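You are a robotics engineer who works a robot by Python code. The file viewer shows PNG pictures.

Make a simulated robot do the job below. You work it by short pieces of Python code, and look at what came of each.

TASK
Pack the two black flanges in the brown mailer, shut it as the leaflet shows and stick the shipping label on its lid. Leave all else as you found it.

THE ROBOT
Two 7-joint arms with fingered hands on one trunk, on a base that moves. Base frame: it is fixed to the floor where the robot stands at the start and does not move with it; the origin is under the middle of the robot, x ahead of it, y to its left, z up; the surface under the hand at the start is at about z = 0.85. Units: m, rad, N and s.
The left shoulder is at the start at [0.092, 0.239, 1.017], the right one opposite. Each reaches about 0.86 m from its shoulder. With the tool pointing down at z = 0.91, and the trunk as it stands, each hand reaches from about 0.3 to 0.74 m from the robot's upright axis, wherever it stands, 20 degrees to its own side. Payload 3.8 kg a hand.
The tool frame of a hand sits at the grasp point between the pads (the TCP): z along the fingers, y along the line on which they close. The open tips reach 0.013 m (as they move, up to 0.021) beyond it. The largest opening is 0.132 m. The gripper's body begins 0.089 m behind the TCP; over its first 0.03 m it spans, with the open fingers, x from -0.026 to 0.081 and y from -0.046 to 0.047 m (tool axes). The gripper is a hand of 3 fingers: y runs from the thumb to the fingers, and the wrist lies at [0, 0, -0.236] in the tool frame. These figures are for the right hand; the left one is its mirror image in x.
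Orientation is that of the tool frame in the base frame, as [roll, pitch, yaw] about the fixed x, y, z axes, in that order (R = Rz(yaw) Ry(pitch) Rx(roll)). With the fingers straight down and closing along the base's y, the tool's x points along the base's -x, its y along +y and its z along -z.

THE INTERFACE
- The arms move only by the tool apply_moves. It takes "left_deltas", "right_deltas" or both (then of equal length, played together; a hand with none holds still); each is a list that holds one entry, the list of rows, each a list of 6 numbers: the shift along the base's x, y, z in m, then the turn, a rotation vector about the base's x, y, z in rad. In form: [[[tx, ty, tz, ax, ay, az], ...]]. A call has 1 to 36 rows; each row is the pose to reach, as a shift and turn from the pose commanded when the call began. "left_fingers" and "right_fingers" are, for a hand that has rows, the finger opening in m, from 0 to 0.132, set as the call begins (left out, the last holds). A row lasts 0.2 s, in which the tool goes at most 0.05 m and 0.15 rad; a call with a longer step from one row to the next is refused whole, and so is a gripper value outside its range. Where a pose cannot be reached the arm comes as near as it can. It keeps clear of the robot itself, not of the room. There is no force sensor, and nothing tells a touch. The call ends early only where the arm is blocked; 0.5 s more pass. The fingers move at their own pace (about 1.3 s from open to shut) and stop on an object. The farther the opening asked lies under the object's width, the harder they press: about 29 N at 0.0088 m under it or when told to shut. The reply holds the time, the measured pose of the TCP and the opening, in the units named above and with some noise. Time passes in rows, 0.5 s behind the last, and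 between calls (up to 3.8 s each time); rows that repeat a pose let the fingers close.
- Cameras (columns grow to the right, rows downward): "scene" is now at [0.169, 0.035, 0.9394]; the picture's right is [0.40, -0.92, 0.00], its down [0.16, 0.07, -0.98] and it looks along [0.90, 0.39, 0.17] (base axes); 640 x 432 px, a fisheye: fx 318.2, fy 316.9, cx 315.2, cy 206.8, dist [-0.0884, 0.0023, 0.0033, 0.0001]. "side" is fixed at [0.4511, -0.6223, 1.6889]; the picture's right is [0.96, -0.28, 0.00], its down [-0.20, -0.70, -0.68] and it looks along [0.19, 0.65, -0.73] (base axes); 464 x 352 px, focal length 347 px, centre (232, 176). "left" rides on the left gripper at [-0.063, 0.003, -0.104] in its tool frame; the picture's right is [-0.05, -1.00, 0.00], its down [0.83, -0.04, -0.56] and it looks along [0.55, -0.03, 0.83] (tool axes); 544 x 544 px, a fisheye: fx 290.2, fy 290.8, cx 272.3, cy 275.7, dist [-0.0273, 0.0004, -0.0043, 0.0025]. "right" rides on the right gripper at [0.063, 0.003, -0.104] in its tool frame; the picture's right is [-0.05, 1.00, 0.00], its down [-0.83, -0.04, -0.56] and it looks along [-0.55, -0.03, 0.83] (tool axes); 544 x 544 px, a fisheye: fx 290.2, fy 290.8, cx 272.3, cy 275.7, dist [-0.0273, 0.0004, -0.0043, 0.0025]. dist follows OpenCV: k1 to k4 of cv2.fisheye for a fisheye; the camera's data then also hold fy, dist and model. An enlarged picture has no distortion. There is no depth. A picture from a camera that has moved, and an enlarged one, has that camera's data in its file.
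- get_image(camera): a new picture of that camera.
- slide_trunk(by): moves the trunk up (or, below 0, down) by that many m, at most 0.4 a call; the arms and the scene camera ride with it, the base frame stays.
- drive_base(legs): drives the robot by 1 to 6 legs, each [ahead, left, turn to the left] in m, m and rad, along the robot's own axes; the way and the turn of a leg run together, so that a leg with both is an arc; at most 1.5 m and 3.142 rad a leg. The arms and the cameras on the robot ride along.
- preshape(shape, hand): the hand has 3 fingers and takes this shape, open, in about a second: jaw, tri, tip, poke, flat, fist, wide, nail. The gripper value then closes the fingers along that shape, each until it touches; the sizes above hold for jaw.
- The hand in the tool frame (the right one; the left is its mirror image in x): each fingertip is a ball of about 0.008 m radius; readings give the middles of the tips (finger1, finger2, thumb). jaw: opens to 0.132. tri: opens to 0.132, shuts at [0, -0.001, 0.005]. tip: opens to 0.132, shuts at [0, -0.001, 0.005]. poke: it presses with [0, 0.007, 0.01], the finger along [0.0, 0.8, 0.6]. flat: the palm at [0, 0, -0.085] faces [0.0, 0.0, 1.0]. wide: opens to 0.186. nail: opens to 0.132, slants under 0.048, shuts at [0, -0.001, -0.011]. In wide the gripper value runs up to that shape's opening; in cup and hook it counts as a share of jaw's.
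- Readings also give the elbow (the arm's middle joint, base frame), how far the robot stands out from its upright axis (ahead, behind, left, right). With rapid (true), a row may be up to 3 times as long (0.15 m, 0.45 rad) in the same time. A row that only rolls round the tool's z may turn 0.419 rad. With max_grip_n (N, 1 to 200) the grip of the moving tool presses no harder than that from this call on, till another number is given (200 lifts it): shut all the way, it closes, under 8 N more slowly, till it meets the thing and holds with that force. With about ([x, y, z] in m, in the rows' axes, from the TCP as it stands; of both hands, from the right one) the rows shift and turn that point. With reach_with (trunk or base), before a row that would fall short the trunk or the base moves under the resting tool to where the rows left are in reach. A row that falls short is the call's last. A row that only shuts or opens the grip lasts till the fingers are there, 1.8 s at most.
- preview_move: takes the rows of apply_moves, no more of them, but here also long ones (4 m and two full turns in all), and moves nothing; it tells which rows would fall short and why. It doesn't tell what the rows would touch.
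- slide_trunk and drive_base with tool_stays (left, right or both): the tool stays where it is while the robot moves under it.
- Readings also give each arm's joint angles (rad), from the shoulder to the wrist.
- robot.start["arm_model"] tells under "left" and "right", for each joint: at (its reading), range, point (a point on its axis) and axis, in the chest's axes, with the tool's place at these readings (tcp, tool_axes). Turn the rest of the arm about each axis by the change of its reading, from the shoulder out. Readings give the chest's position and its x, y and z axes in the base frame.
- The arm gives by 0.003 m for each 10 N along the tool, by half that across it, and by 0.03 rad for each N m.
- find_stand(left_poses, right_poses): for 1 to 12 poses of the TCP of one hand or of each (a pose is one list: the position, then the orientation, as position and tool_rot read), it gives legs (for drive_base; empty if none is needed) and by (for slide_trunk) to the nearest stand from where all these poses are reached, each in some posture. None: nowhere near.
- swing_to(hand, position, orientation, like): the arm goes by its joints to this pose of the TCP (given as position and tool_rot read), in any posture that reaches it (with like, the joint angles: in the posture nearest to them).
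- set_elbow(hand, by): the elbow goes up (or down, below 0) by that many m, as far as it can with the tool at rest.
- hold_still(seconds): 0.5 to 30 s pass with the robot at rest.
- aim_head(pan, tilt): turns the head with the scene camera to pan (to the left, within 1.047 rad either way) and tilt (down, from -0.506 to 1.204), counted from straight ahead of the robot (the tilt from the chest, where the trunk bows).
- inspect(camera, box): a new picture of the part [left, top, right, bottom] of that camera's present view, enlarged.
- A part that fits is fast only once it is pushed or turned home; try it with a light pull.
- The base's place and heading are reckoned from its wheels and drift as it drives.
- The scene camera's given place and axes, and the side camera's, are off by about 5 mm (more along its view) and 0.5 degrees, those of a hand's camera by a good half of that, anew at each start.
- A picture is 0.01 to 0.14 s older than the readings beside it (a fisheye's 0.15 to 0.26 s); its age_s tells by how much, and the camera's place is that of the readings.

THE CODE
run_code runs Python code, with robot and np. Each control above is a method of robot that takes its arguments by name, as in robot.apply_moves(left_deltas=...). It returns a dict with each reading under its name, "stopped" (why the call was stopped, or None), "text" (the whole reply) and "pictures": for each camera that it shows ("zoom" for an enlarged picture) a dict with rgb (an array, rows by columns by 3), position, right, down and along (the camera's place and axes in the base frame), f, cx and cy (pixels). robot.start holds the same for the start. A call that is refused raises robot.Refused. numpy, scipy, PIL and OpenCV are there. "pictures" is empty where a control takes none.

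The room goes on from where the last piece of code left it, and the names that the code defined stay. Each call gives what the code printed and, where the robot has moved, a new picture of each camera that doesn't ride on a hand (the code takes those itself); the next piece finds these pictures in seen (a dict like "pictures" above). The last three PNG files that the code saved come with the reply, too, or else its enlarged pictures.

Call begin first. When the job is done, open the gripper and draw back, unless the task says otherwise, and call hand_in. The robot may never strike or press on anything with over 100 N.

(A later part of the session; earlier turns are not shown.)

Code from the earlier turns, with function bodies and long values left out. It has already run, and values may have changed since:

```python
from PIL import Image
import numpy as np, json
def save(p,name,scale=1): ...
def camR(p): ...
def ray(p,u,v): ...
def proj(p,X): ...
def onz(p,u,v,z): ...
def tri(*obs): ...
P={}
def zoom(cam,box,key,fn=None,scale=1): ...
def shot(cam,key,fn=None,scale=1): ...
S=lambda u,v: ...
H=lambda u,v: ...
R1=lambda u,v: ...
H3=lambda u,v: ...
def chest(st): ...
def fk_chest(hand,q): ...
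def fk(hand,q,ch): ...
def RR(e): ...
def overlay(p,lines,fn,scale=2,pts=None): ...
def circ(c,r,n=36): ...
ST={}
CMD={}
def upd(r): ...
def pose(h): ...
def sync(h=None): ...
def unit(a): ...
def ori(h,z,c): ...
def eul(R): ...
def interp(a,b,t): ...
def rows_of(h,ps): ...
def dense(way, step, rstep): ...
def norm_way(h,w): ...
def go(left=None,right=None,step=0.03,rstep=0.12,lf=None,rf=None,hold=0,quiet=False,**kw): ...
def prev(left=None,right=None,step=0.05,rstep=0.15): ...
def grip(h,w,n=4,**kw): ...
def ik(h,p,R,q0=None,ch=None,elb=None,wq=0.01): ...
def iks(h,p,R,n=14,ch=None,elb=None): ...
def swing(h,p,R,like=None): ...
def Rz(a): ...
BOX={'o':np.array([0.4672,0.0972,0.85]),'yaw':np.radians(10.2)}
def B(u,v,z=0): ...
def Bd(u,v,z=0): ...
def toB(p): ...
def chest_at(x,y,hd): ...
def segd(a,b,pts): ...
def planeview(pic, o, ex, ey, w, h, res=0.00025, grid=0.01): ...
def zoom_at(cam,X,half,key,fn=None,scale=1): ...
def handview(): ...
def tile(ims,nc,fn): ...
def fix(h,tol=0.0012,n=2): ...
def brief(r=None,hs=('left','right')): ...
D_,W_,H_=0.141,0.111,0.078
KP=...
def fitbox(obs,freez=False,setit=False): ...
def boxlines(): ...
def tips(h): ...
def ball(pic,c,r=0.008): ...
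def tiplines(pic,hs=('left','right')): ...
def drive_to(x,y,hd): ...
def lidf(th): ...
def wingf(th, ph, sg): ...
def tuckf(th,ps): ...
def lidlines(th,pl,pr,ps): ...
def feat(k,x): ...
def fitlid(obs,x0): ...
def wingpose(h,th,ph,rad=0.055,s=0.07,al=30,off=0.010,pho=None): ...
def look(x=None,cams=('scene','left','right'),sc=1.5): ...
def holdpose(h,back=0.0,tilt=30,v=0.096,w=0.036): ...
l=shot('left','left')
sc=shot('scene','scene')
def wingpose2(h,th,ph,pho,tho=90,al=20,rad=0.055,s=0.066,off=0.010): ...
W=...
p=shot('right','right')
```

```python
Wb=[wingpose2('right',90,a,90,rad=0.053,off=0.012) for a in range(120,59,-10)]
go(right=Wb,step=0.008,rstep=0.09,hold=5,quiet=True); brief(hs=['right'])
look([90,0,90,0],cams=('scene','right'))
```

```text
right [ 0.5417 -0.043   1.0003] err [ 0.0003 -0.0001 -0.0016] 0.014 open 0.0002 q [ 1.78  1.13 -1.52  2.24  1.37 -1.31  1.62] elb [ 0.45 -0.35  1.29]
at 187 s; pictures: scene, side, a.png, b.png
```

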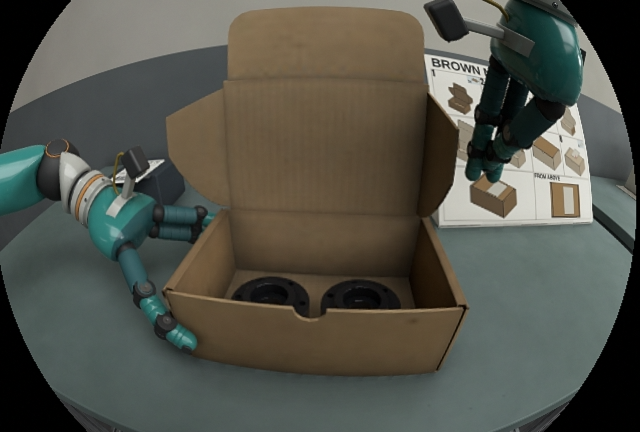

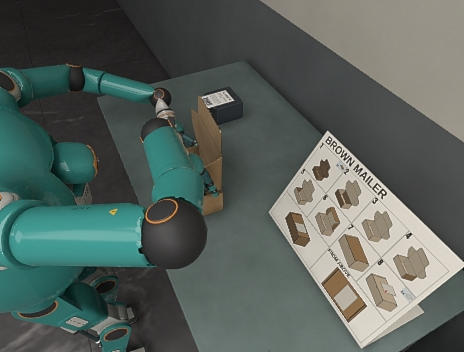

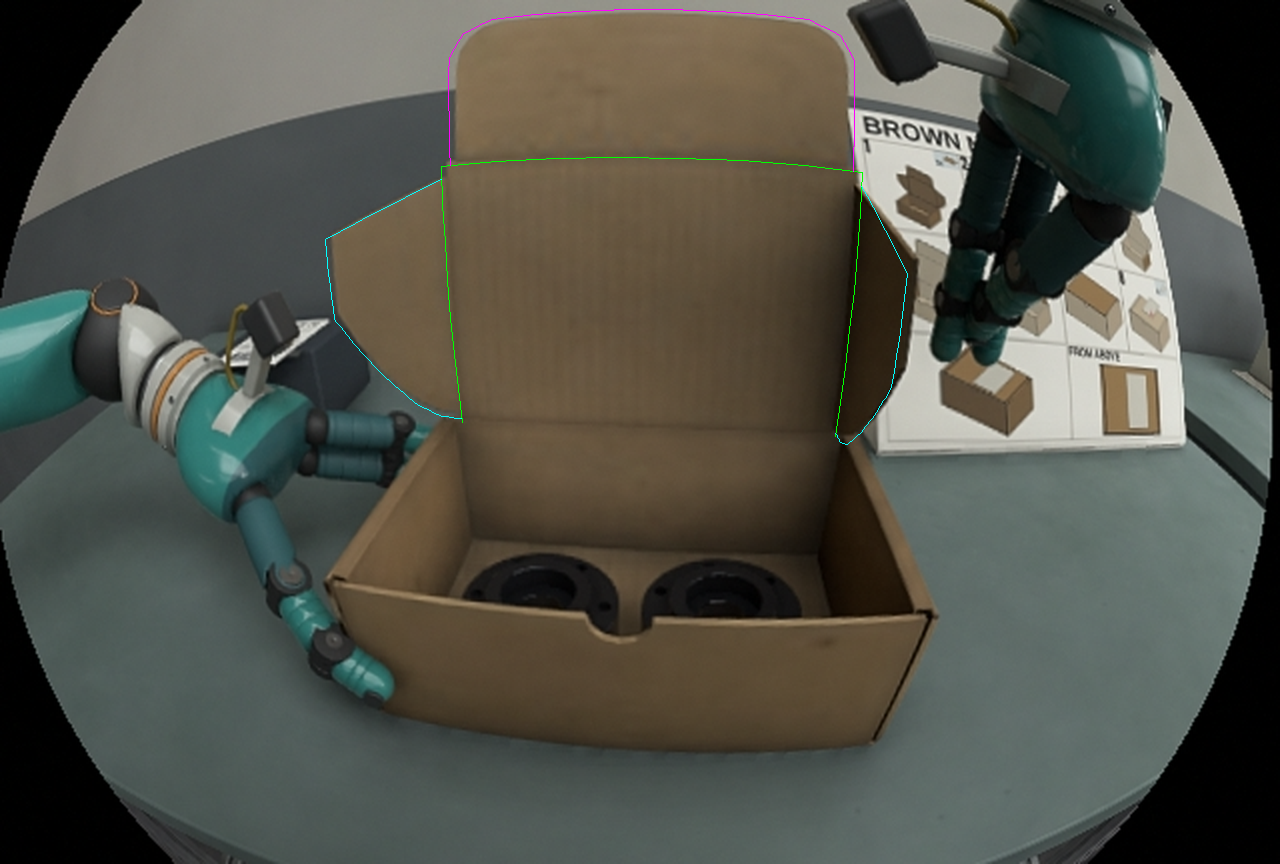

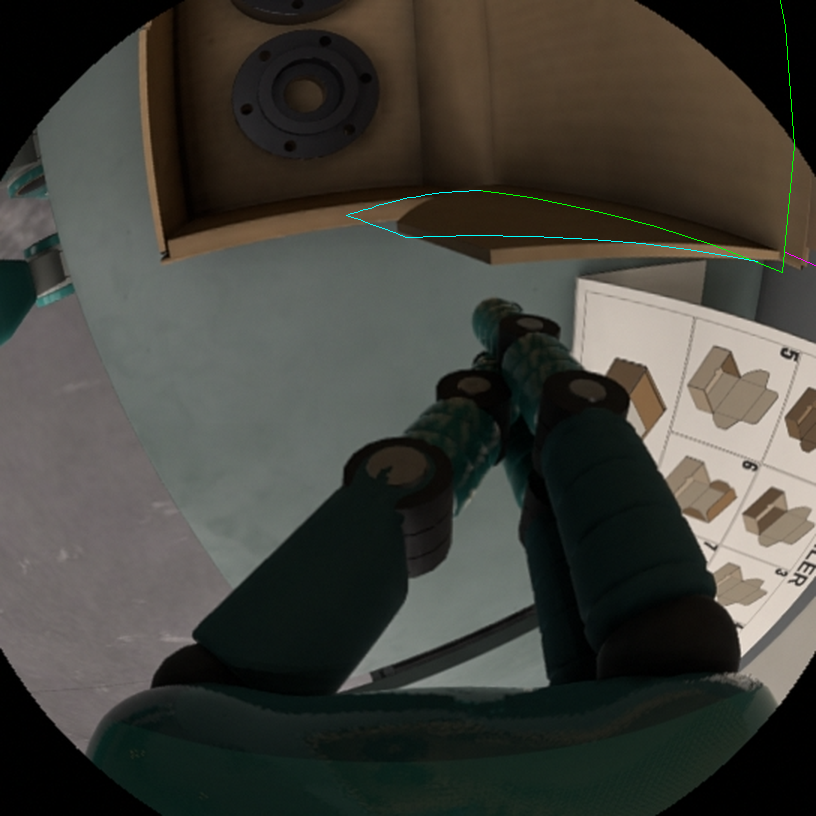

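```python
sc=P['scene']; r_=P['right']
fitbox([(r_,'FRt',162/1.5,262/1.5),(r_,(0,-0.0135,H_),141/1.5,30/1.5)])
x=fitbox([(sc,'FLt',324/2,581/2),(sc,'FRt',938/2,615/2),(sc,'FRb',876/2,741/2),(sc,'BRt',853/2,435/2)],setit=True)
fitlid([(sc,'LR',857/2,172/2),(sc,'LL',448/2,164/2),(sc,'WRt',915/2,263/2),(sc,'WRb',905/2,370/2),(sc,'WLt',332/2,236/2),(r_,'WRt',491/1.5,257/1.5),(r_,'LR',803/1.5,262/1.5)],[90,0,90,0])
a0=np.asarray(r_['rgb']).copy()
upd(robot.hold_still(seconds=15))
p=shot('right','right'); a1=np.asarray(p['rgb'])
tile([Image.fromarray(a.astype(np.uint8)[90:230,230:544]).resize((1256,560),Image.LANCZOS) for a in (a0,a1)],1,'a.png')
```

```text
fit [0.4555 0.0998] 5.57 dz 0.0 res mm [0.7 0.8]
fit [0.451  0.0952] 6.48 dz 0.0 res mm [1.  1.6 0.6 1.2]
theta,phiL,phiR,psi [93.9 -0.5 84.9  0. ] res [1.7 0.6 2.6 1.5 0.6 3.2 2. ]
at 202 s; pictures: scene, side, a.png
```

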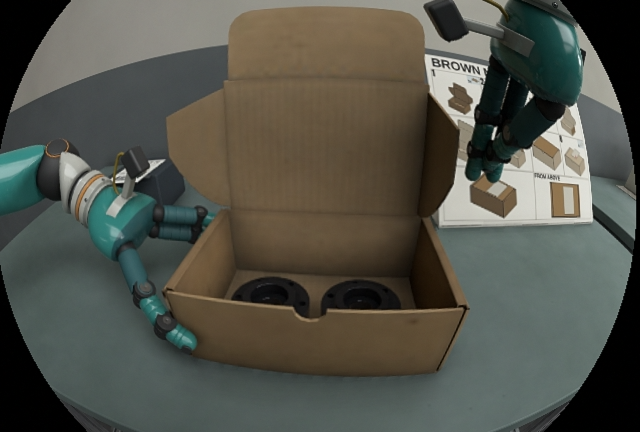

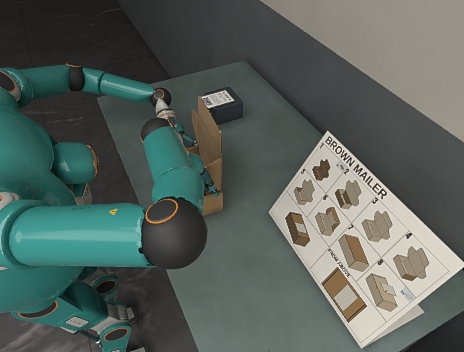

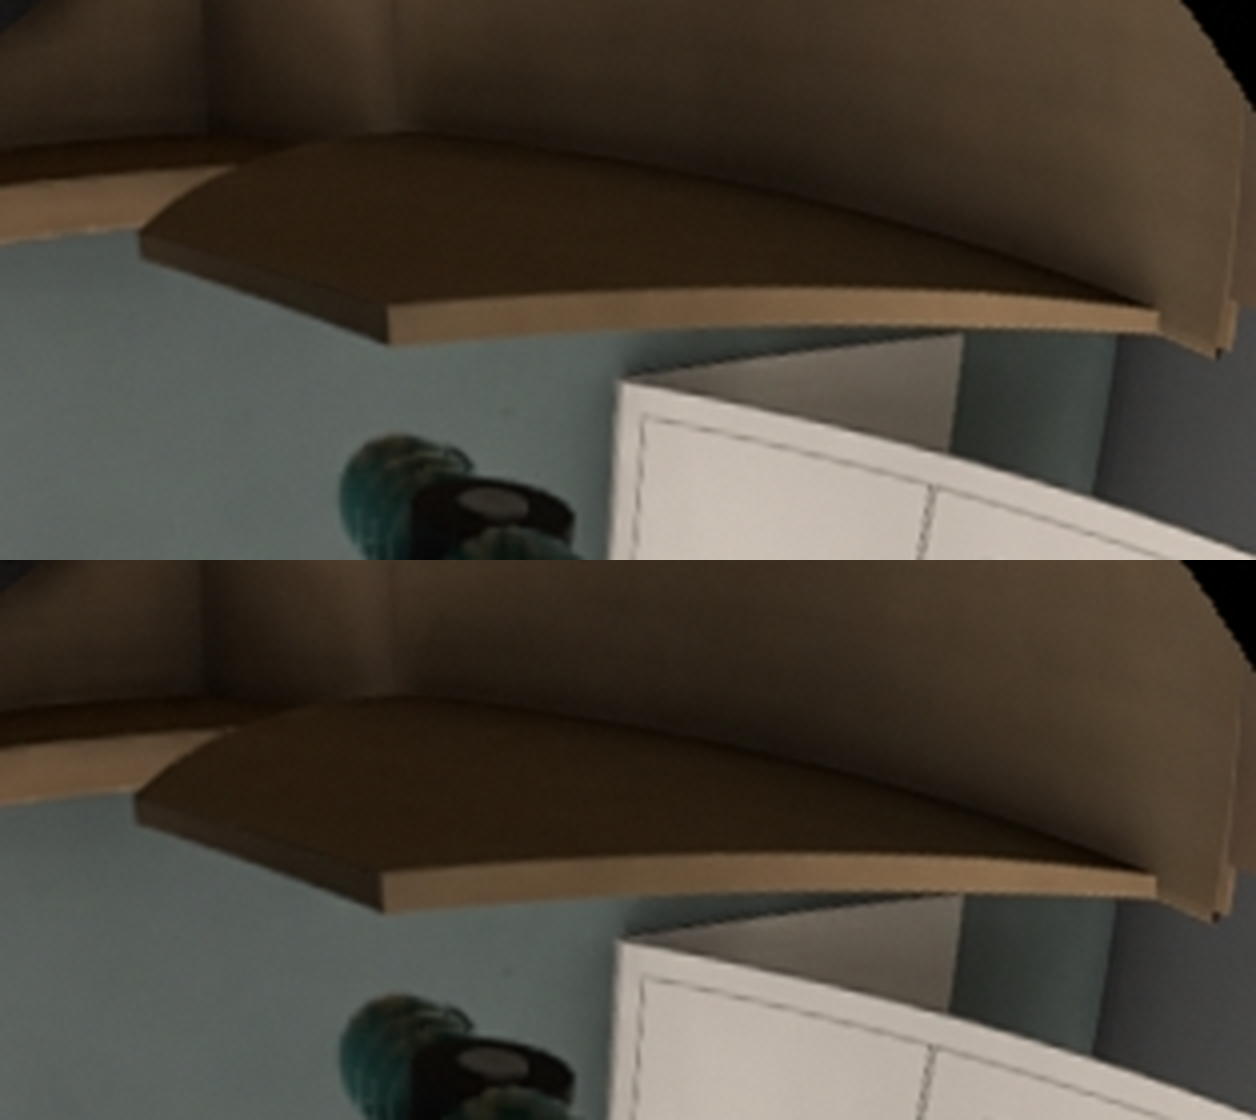

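```python
BOX['o']+=Bd(0.001,0.0)
W=[wingpose2('right',89-17*np.cos(np.radians(a)) if a>100 else 92,a,90,rad=0.053) for a in range(70,136,5)]
go(right=W,step=0.008,rstep=0.09,hold=2,quiet=True); brief(hs=['right'])
p=shot('right','right'); overlay(p,lidlines(100,0,135,0),'c.png',1.5)
Wb=[wingpose2('right',93,a,90,rad=0.053,off=0.012) for a in range(130,59,-10)]
go(right=Wb,step=0.008,rstep=0.09,hold=5,quiet=True)
look([94,0,90,0],cams=('scene','right'))
```

```text
right [0.548  0.0237 1.0086] err [ 0.0012 -0.0023 -0.0006] 0.012 open 0.0002 q [ 1.83  0.92 -1.51  2.08  1.41 -1.35  1.67] elb [ 0.48 -0.28  1.29]
at 210 s; pictures: scene, side, c.png, a.png, b.png
```

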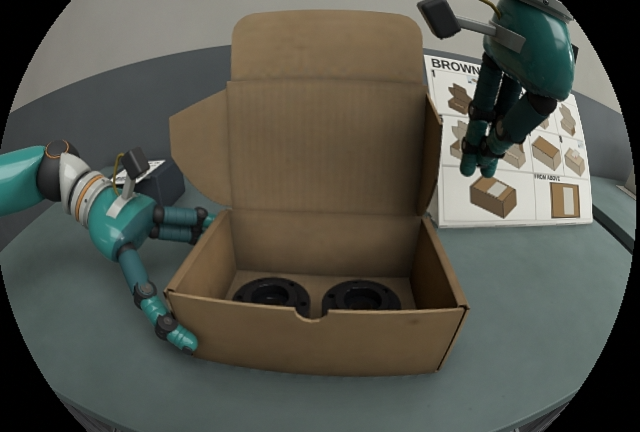

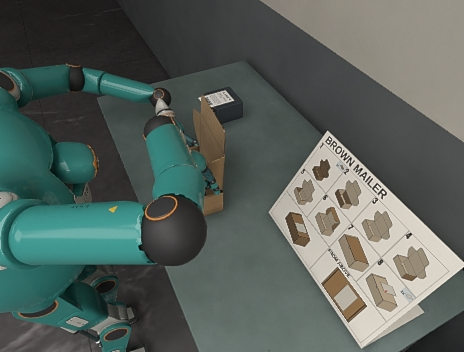

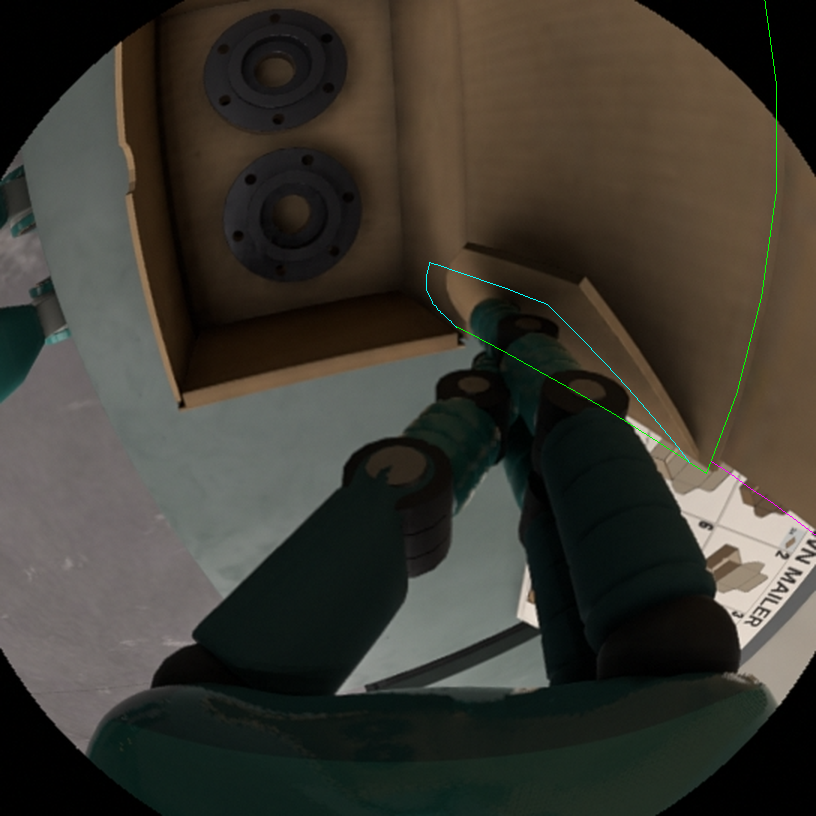

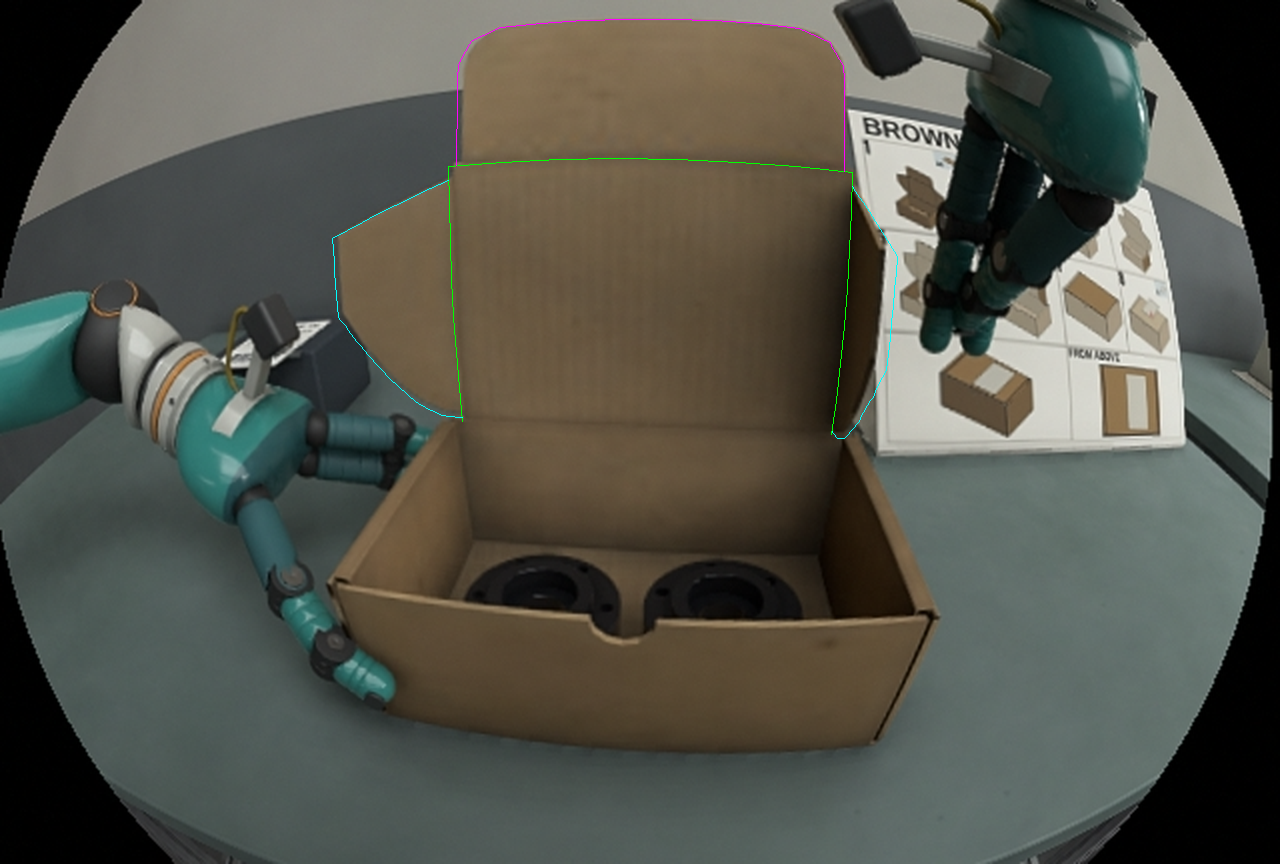

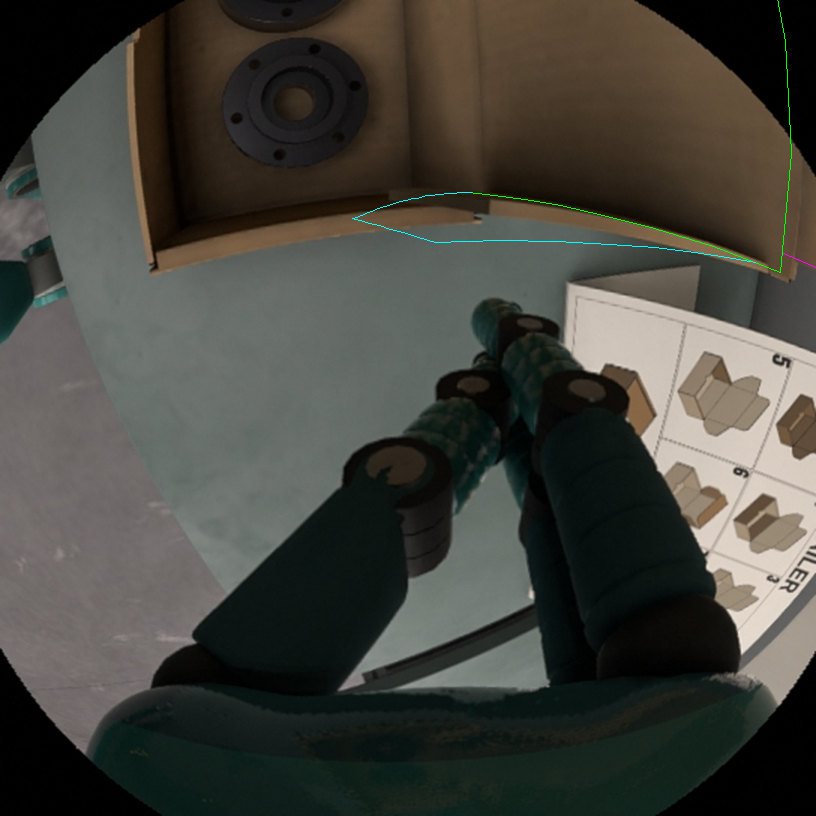

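```python
p,R=CMD['right']
go(right=[(p+Bd(-0.02,-0.10,0.02),None),(B(0.03,-0.28,0.19),ori('right',Bd(0.1,0.7,-0.7),Bd(-0.5,0.5,0.5)))],quiet=True)
upd(robot.preshape(shape='wide',hand='right')); sync('right'); brief(hs=['right'])
prev(right=[holdpose('right',0.14),holdpose('right',v=0.09)])
go(right=[holdpose('right',0.14)],quiet=True); fix('right')
go(right=[holdpose('right',0.04)],step=0.015,hold=1,quiet=True); fix('right'); brief(hs=['right'])
l=shot('right','right'); overlay(l,boxlines(),'a.png',1.5)
```

```text
right [ 0.5132 -0.1808  1.04  ] err [0. 0. 0.] 0.0 open 0.1762 q [ 1.52  1.9  -1.59  2.09  2.56 -0.87 -0.44] elb [ 0.27 -0.5   1.29]
every row is in reach
right [ 0.5386 -0.0273  0.9069] err [ 0.0018 -0.0008  0.0009] 0.005 open 0.1859 q [ 0.92  1.26 -1.18  1.82  2.5  -0.66  0.09] elb [ 0.38 -0.44  1.14]
at 221 s; pictures: scene, side, a.png
```

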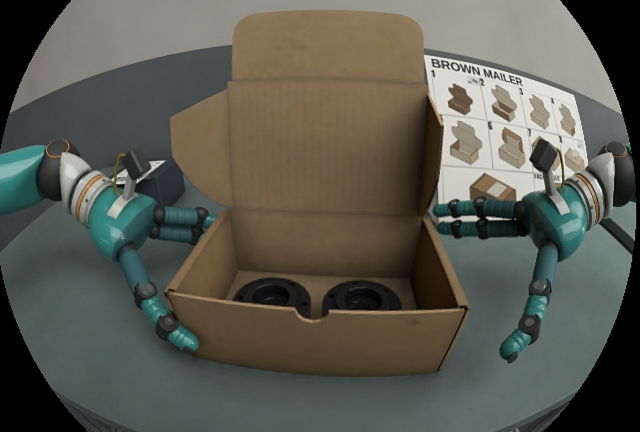

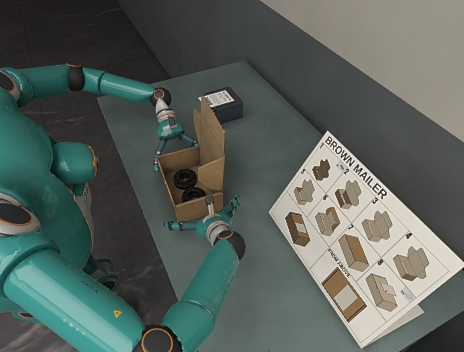

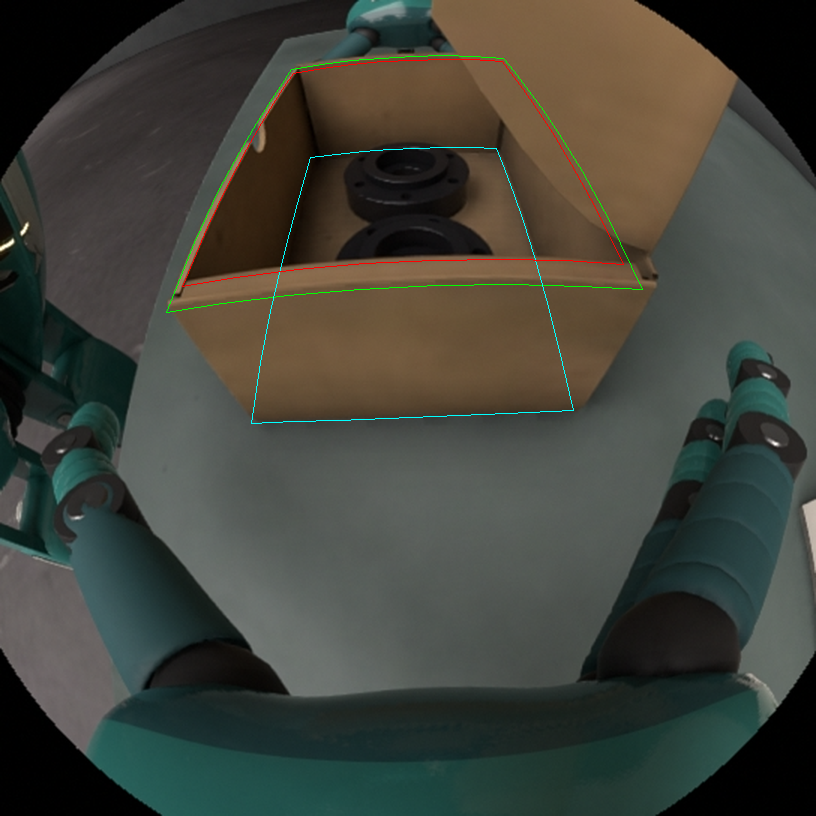

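```python
p,R=holdpose('right',0.0,v=0.093); p=p+Bd(0.002,0)
go(right=[(p,R)],step=0.01,hold=1,quiet=True); fix('right')
grip('right',0.10,n=8,max_grip_n=8,quiet=True); print(ST['right_fingertips'],ST['right_opening'])
grip('left',0.184,n=4,quiet=True)
grip('right',0.10,n=3,max_grip_n=14,quiet=True); print(ST['right_fingertips'],ST['right_opening'])
sync('left')
go(left=[holdpose('left',0.06),holdpose('left',0.14)],step=0.02,quiet=True)
upd(robot.preshape(shape='flat',hand='left')); sync('left')
brief()
sc=shot('scene','scene'); overlay(sc,boxlines()+lidlines(96,0,95,0),'a.png',2)
l=shot('left','left'); overlay(l,boxlines()+lidlines(96,0,95,0),'b.png',1.5)
l=shot('right','right'); overlay(l,boxlines()+lidlines(96,0,95,0),'c.png',1.5)
```

```text
[[0.0126, 0.0857, -0.0014], [-0.012, 0.0791, 0.0012], [0.0003, -0.0832, -0.0013]] 0.1499
[[0.0126, 0.0857, -0.0014], [-0.012, 0.0791, 0.0012], [0.0003, -0.0832, -0.0013]] 0.1497
left [0.4977 0.3202 0.9572] err [0. 0. 0.] 0.0 open 0.0001 q [ 0.79  1.2  -0.75  1.51  2.4  -1.24  0.07] elb [0.18 0.56 1.11]
right [0.5334 0.008  0.8866] err [-0.0012 -0.0031  0.0006] 0.006 open 0.1497 q [ 0.95  1.16 -1.23  1.81  2.41 -0.58  0.16] elb [ 0.4  -0.42  1.12]
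at 234 s; pictures: scene, side, a.png, b.png, c.png
```

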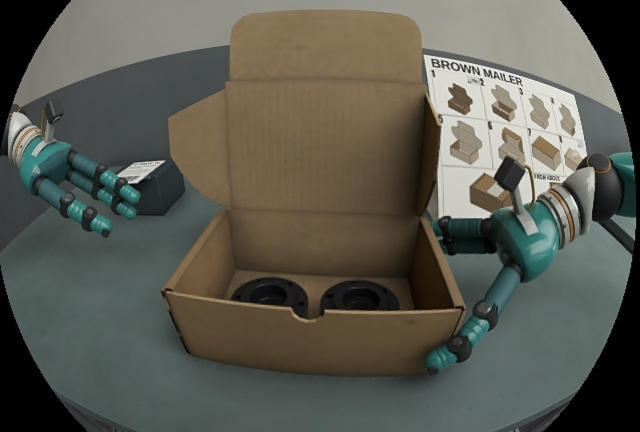

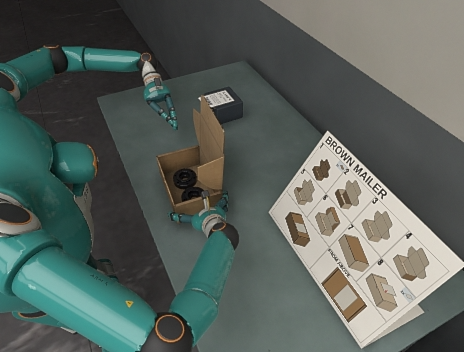

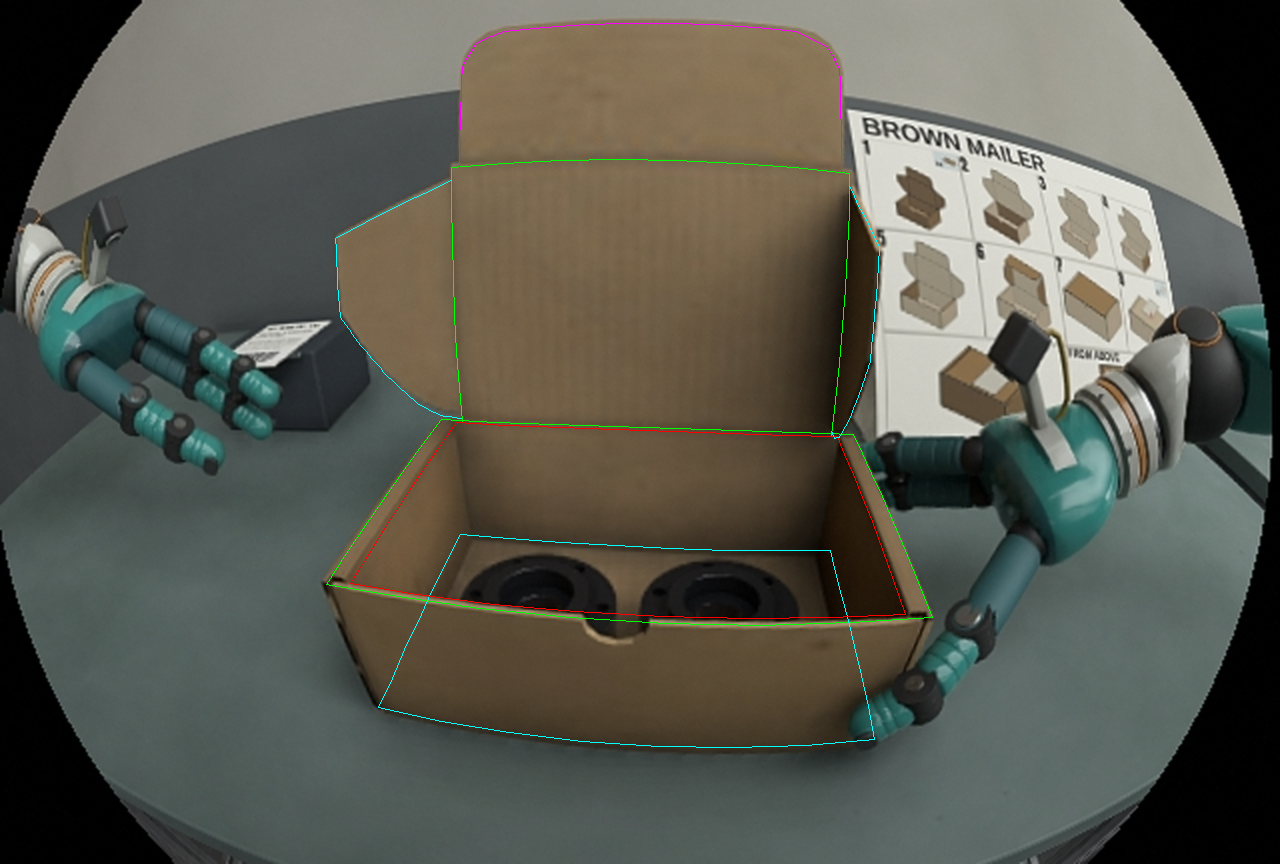

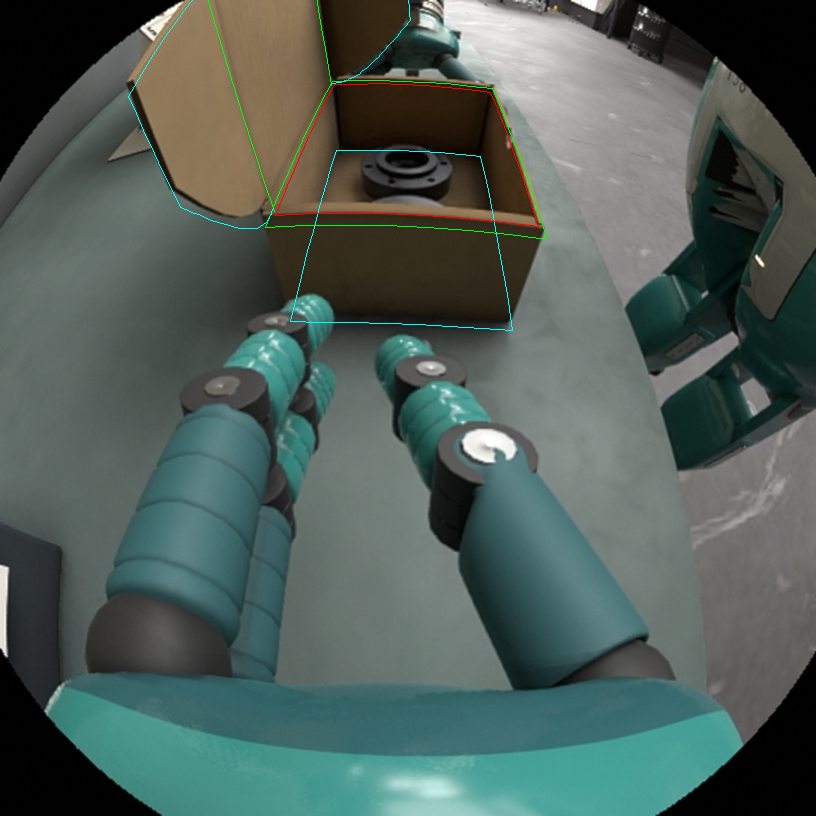

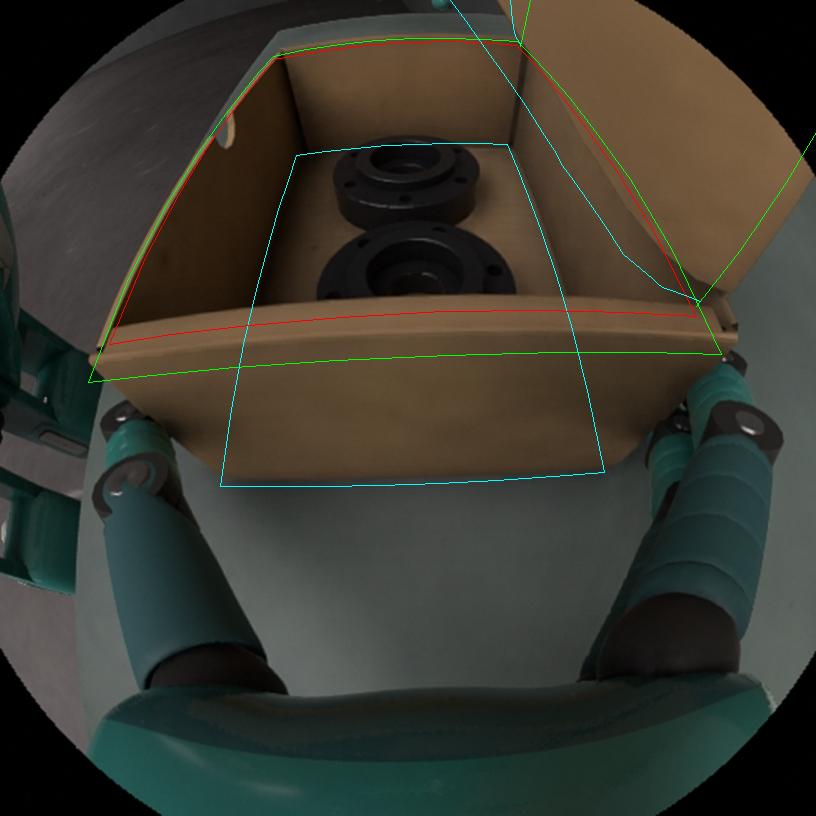

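```python
D_=0.144; HU=0.142
for k in ['BLt','BRt','BLb','BRb']: KP[k]=(D_,)+KP[k][1:]
BOX['o']+=Bd(0.0,0.0005)
p0=wingpose2('left',96,-10,-10,al=30,rad=0.13,s=0.09)
Wl=[wingpose2('left',96,-10,-10,al=30)]+[wingpose2('left',96-min(a,20)*0.6,a,a,al=30) for a in range(-5,51,5)]
mid=(B(0.07,0.27,0.18),ori('left',Bd(0,-0.6,-0.8),Bd(-1,0,0)))
prev(left=[mid,p0]+Wl)
go(left=[mid,p0,Wl[0]],step=0.02,rstep=0.09,lf=0.0,hold=1,quiet=True); fix('left'); brief(hs=['left']); print(ST['left_fingertips'])
look([96,0,95,0],cams=('scene','left'))
```

```text
every row is in reach
left [0.615  0.2869 0.9965] err [-0.0005  0.0003  0.0009] 0.004 open 0.0001 q [ 1.3   0.79 -0.78  1.09  1.76 -1.65 -1.28] elb [0.33 0.46 1.15]
[[-0.0122, 0.0243, 0.0161], [0.0115, 0.0262, 0.0163], [0.0004, 0.0224, 0.0016]]
at 241 s; pictures: scene, side, a.png, b.png
```

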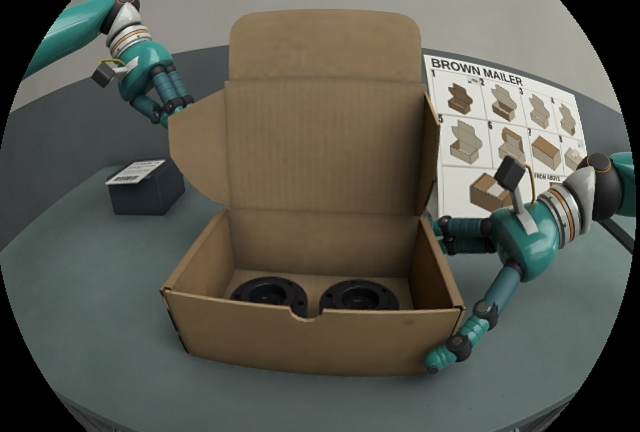

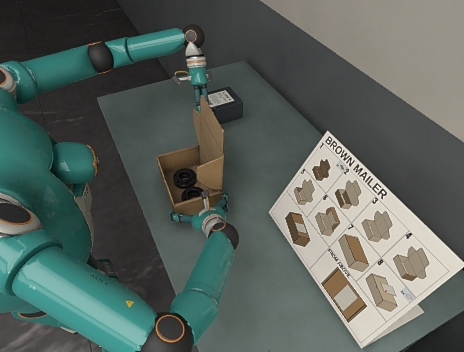

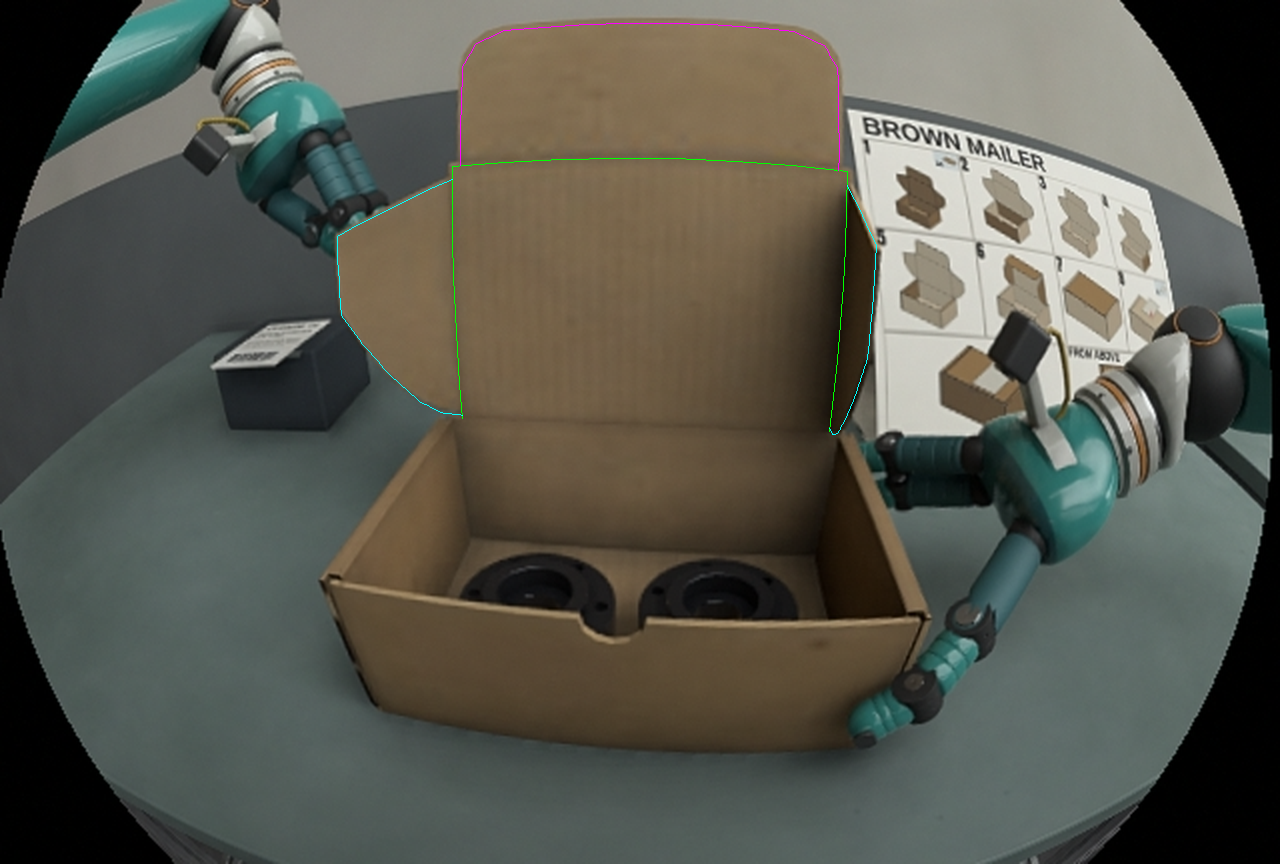

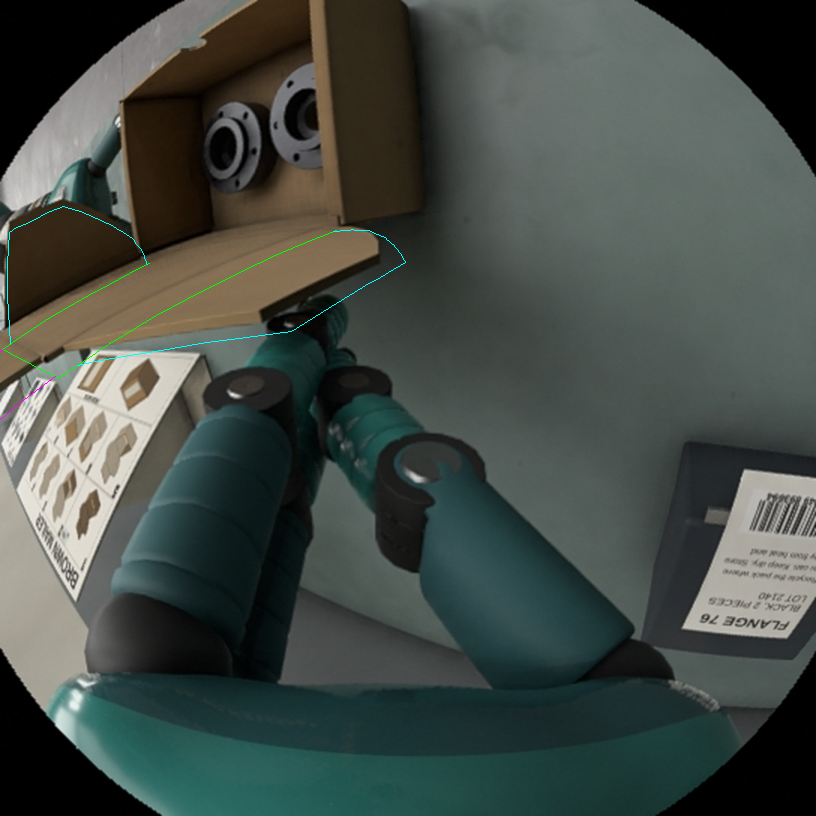

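```python
def thl(a): return 93-17*np.cos(np.radians(a))
W2=[wingpose2('left',thl(a),a,min(a,90),tho=min(90,84+(a-50)*0.3),al=max(20,30-(a-50)*0.4),rad=0.055) for a in range(55,126,5)]
prev(left=Wl[1:]+W2)
go(left=Wl[1:]+W2[:8],step=0.008,rstep=0.09,hold=1,quiet=True); brief()
p=shot('left','left'); overlay(p,lidlines(93,90,95,0),'c.png',1.5)
go(left=W2[8:],step=0.008,rstep=0.09,hold=1,quiet=True)
look([102,125,95,0],cams=('scene','left'))
```

```text
every row is in reach
left [0.5067 0.2244 1.0033] err [ 0.0002  0.0016 -0.0014] 0.022 open 0.0001 q [ 1.26  0.9  -0.87  2.16  1.19 -1.74  1.32] elb [0.31 0.48 1.15]
right [0.5333 0.0083 0.8866] err [-0.0013 -0.0028  0.0006] 0.006 open 0.1482 q [ 0.96  1.17 -1.23  1.81  2.41 -0.58  0.16] elb [ 0.4  -0.42  1.12]
at 249 s; pictures: scene, side, c.png, a.png, b.png
```

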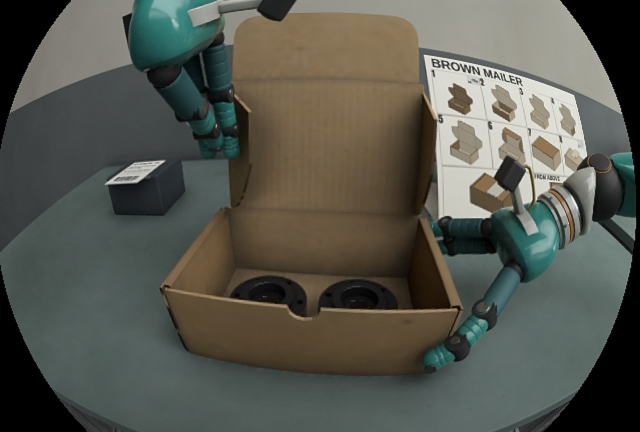

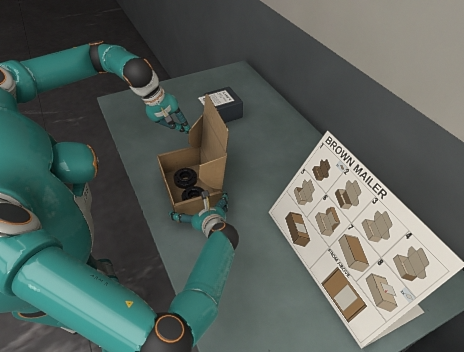

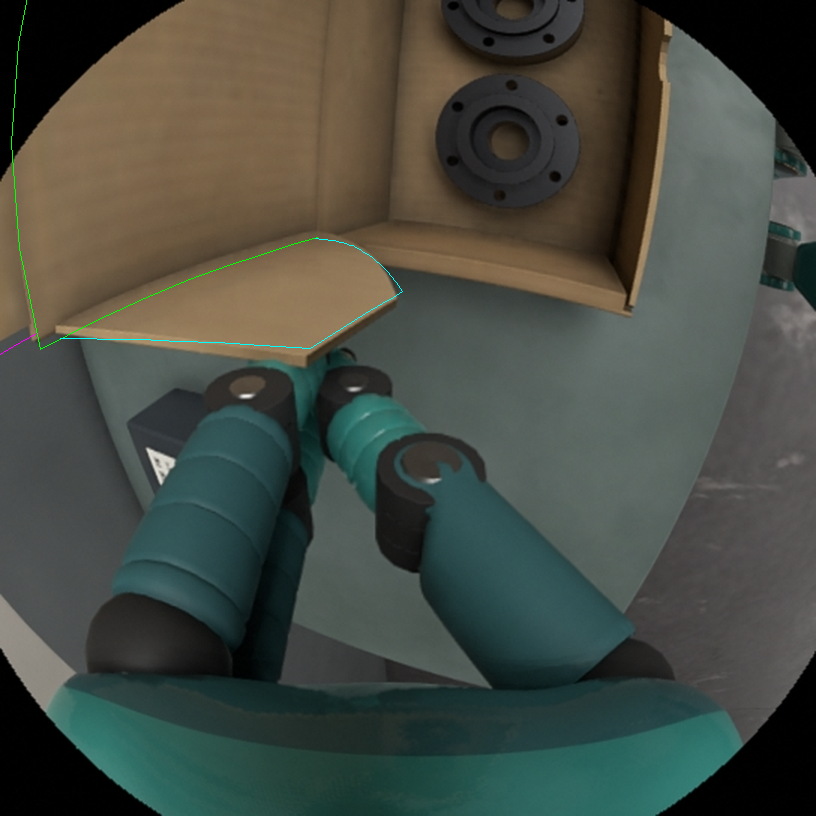

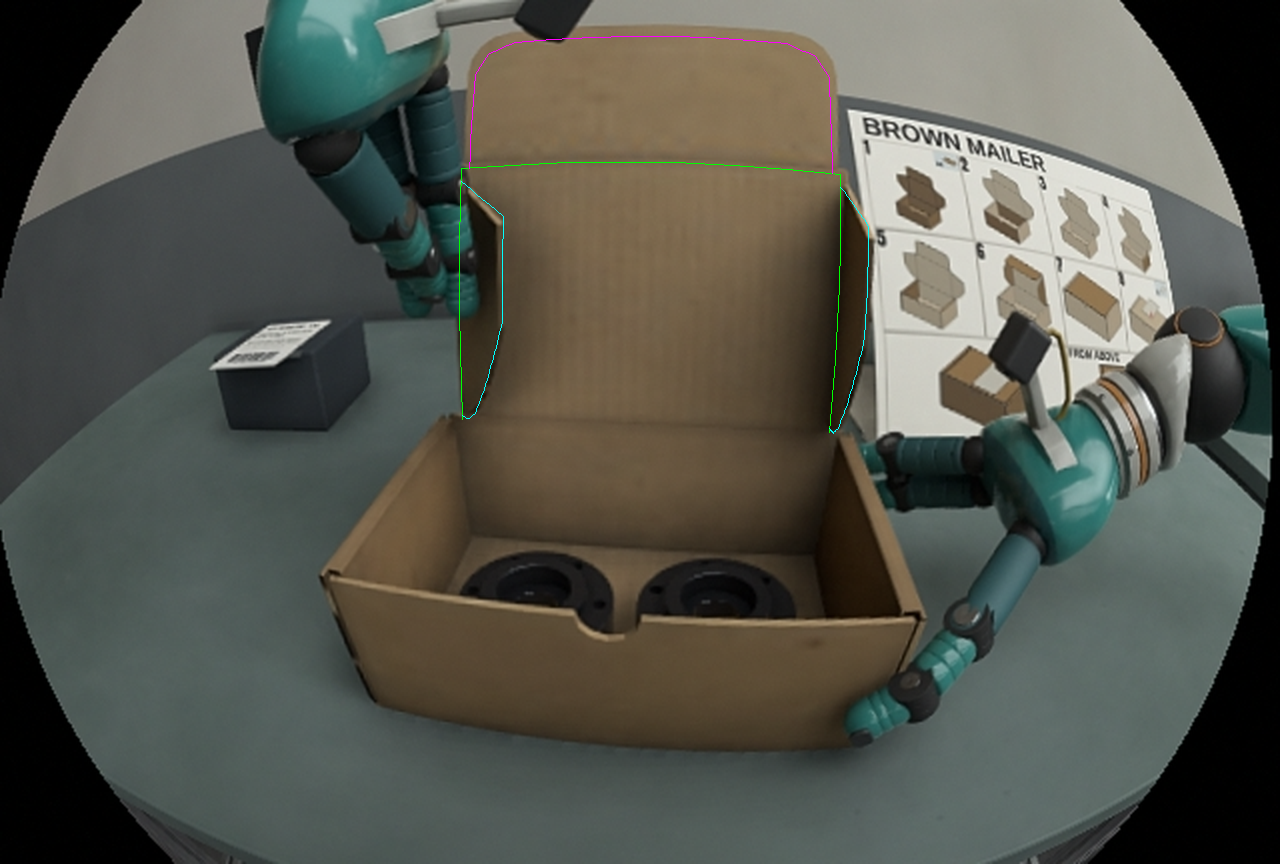

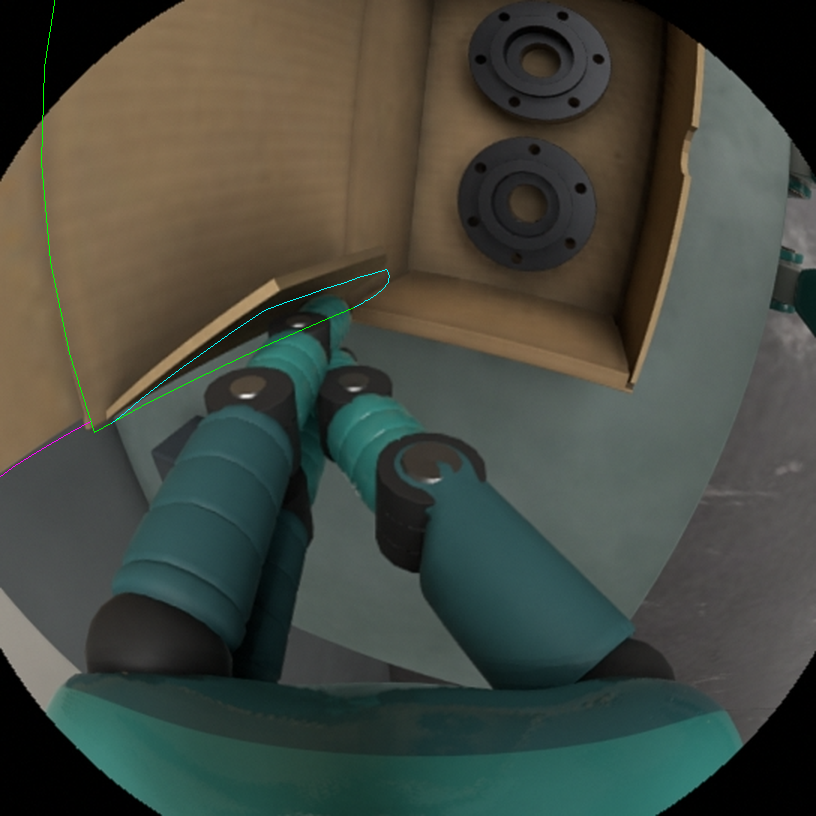

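```python
go(left=[wingpose2('left',thl(a),a,90,rad=0.055) for a in (128,131,132)],step=0.008,hold=2,quiet=True)
Wb=[wingpose2('left',96,a,90,rad=0.055,off=0.012) for a in range(125,59,-10)]
go(left=Wb,step=0.008,rstep=0.09,hold=5,quiet=True); brief()
look([97,90,95,0],cams=('scene','left'))
```

```text
left [0.5163 0.2484 1.0038] err [-0.0012  0.0001 -0.0025] 0.022 open 0.0001 q [ 1.24  0.96 -0.86  2.12  1.2  -1.7   1.24] elb [0.29 0.5  1.15]
right [0.5329 0.0085 0.8858] err [-0.0017 -0.0026 -0.0002] 0.003 open 0.1437 q [ 0.95  1.17 -1.23  1.81  2.41 -0.57  0.16] elb [ 0.4  -0.43  1.12]
at 254 s; pictures: scene, side, a.png, b.png
```

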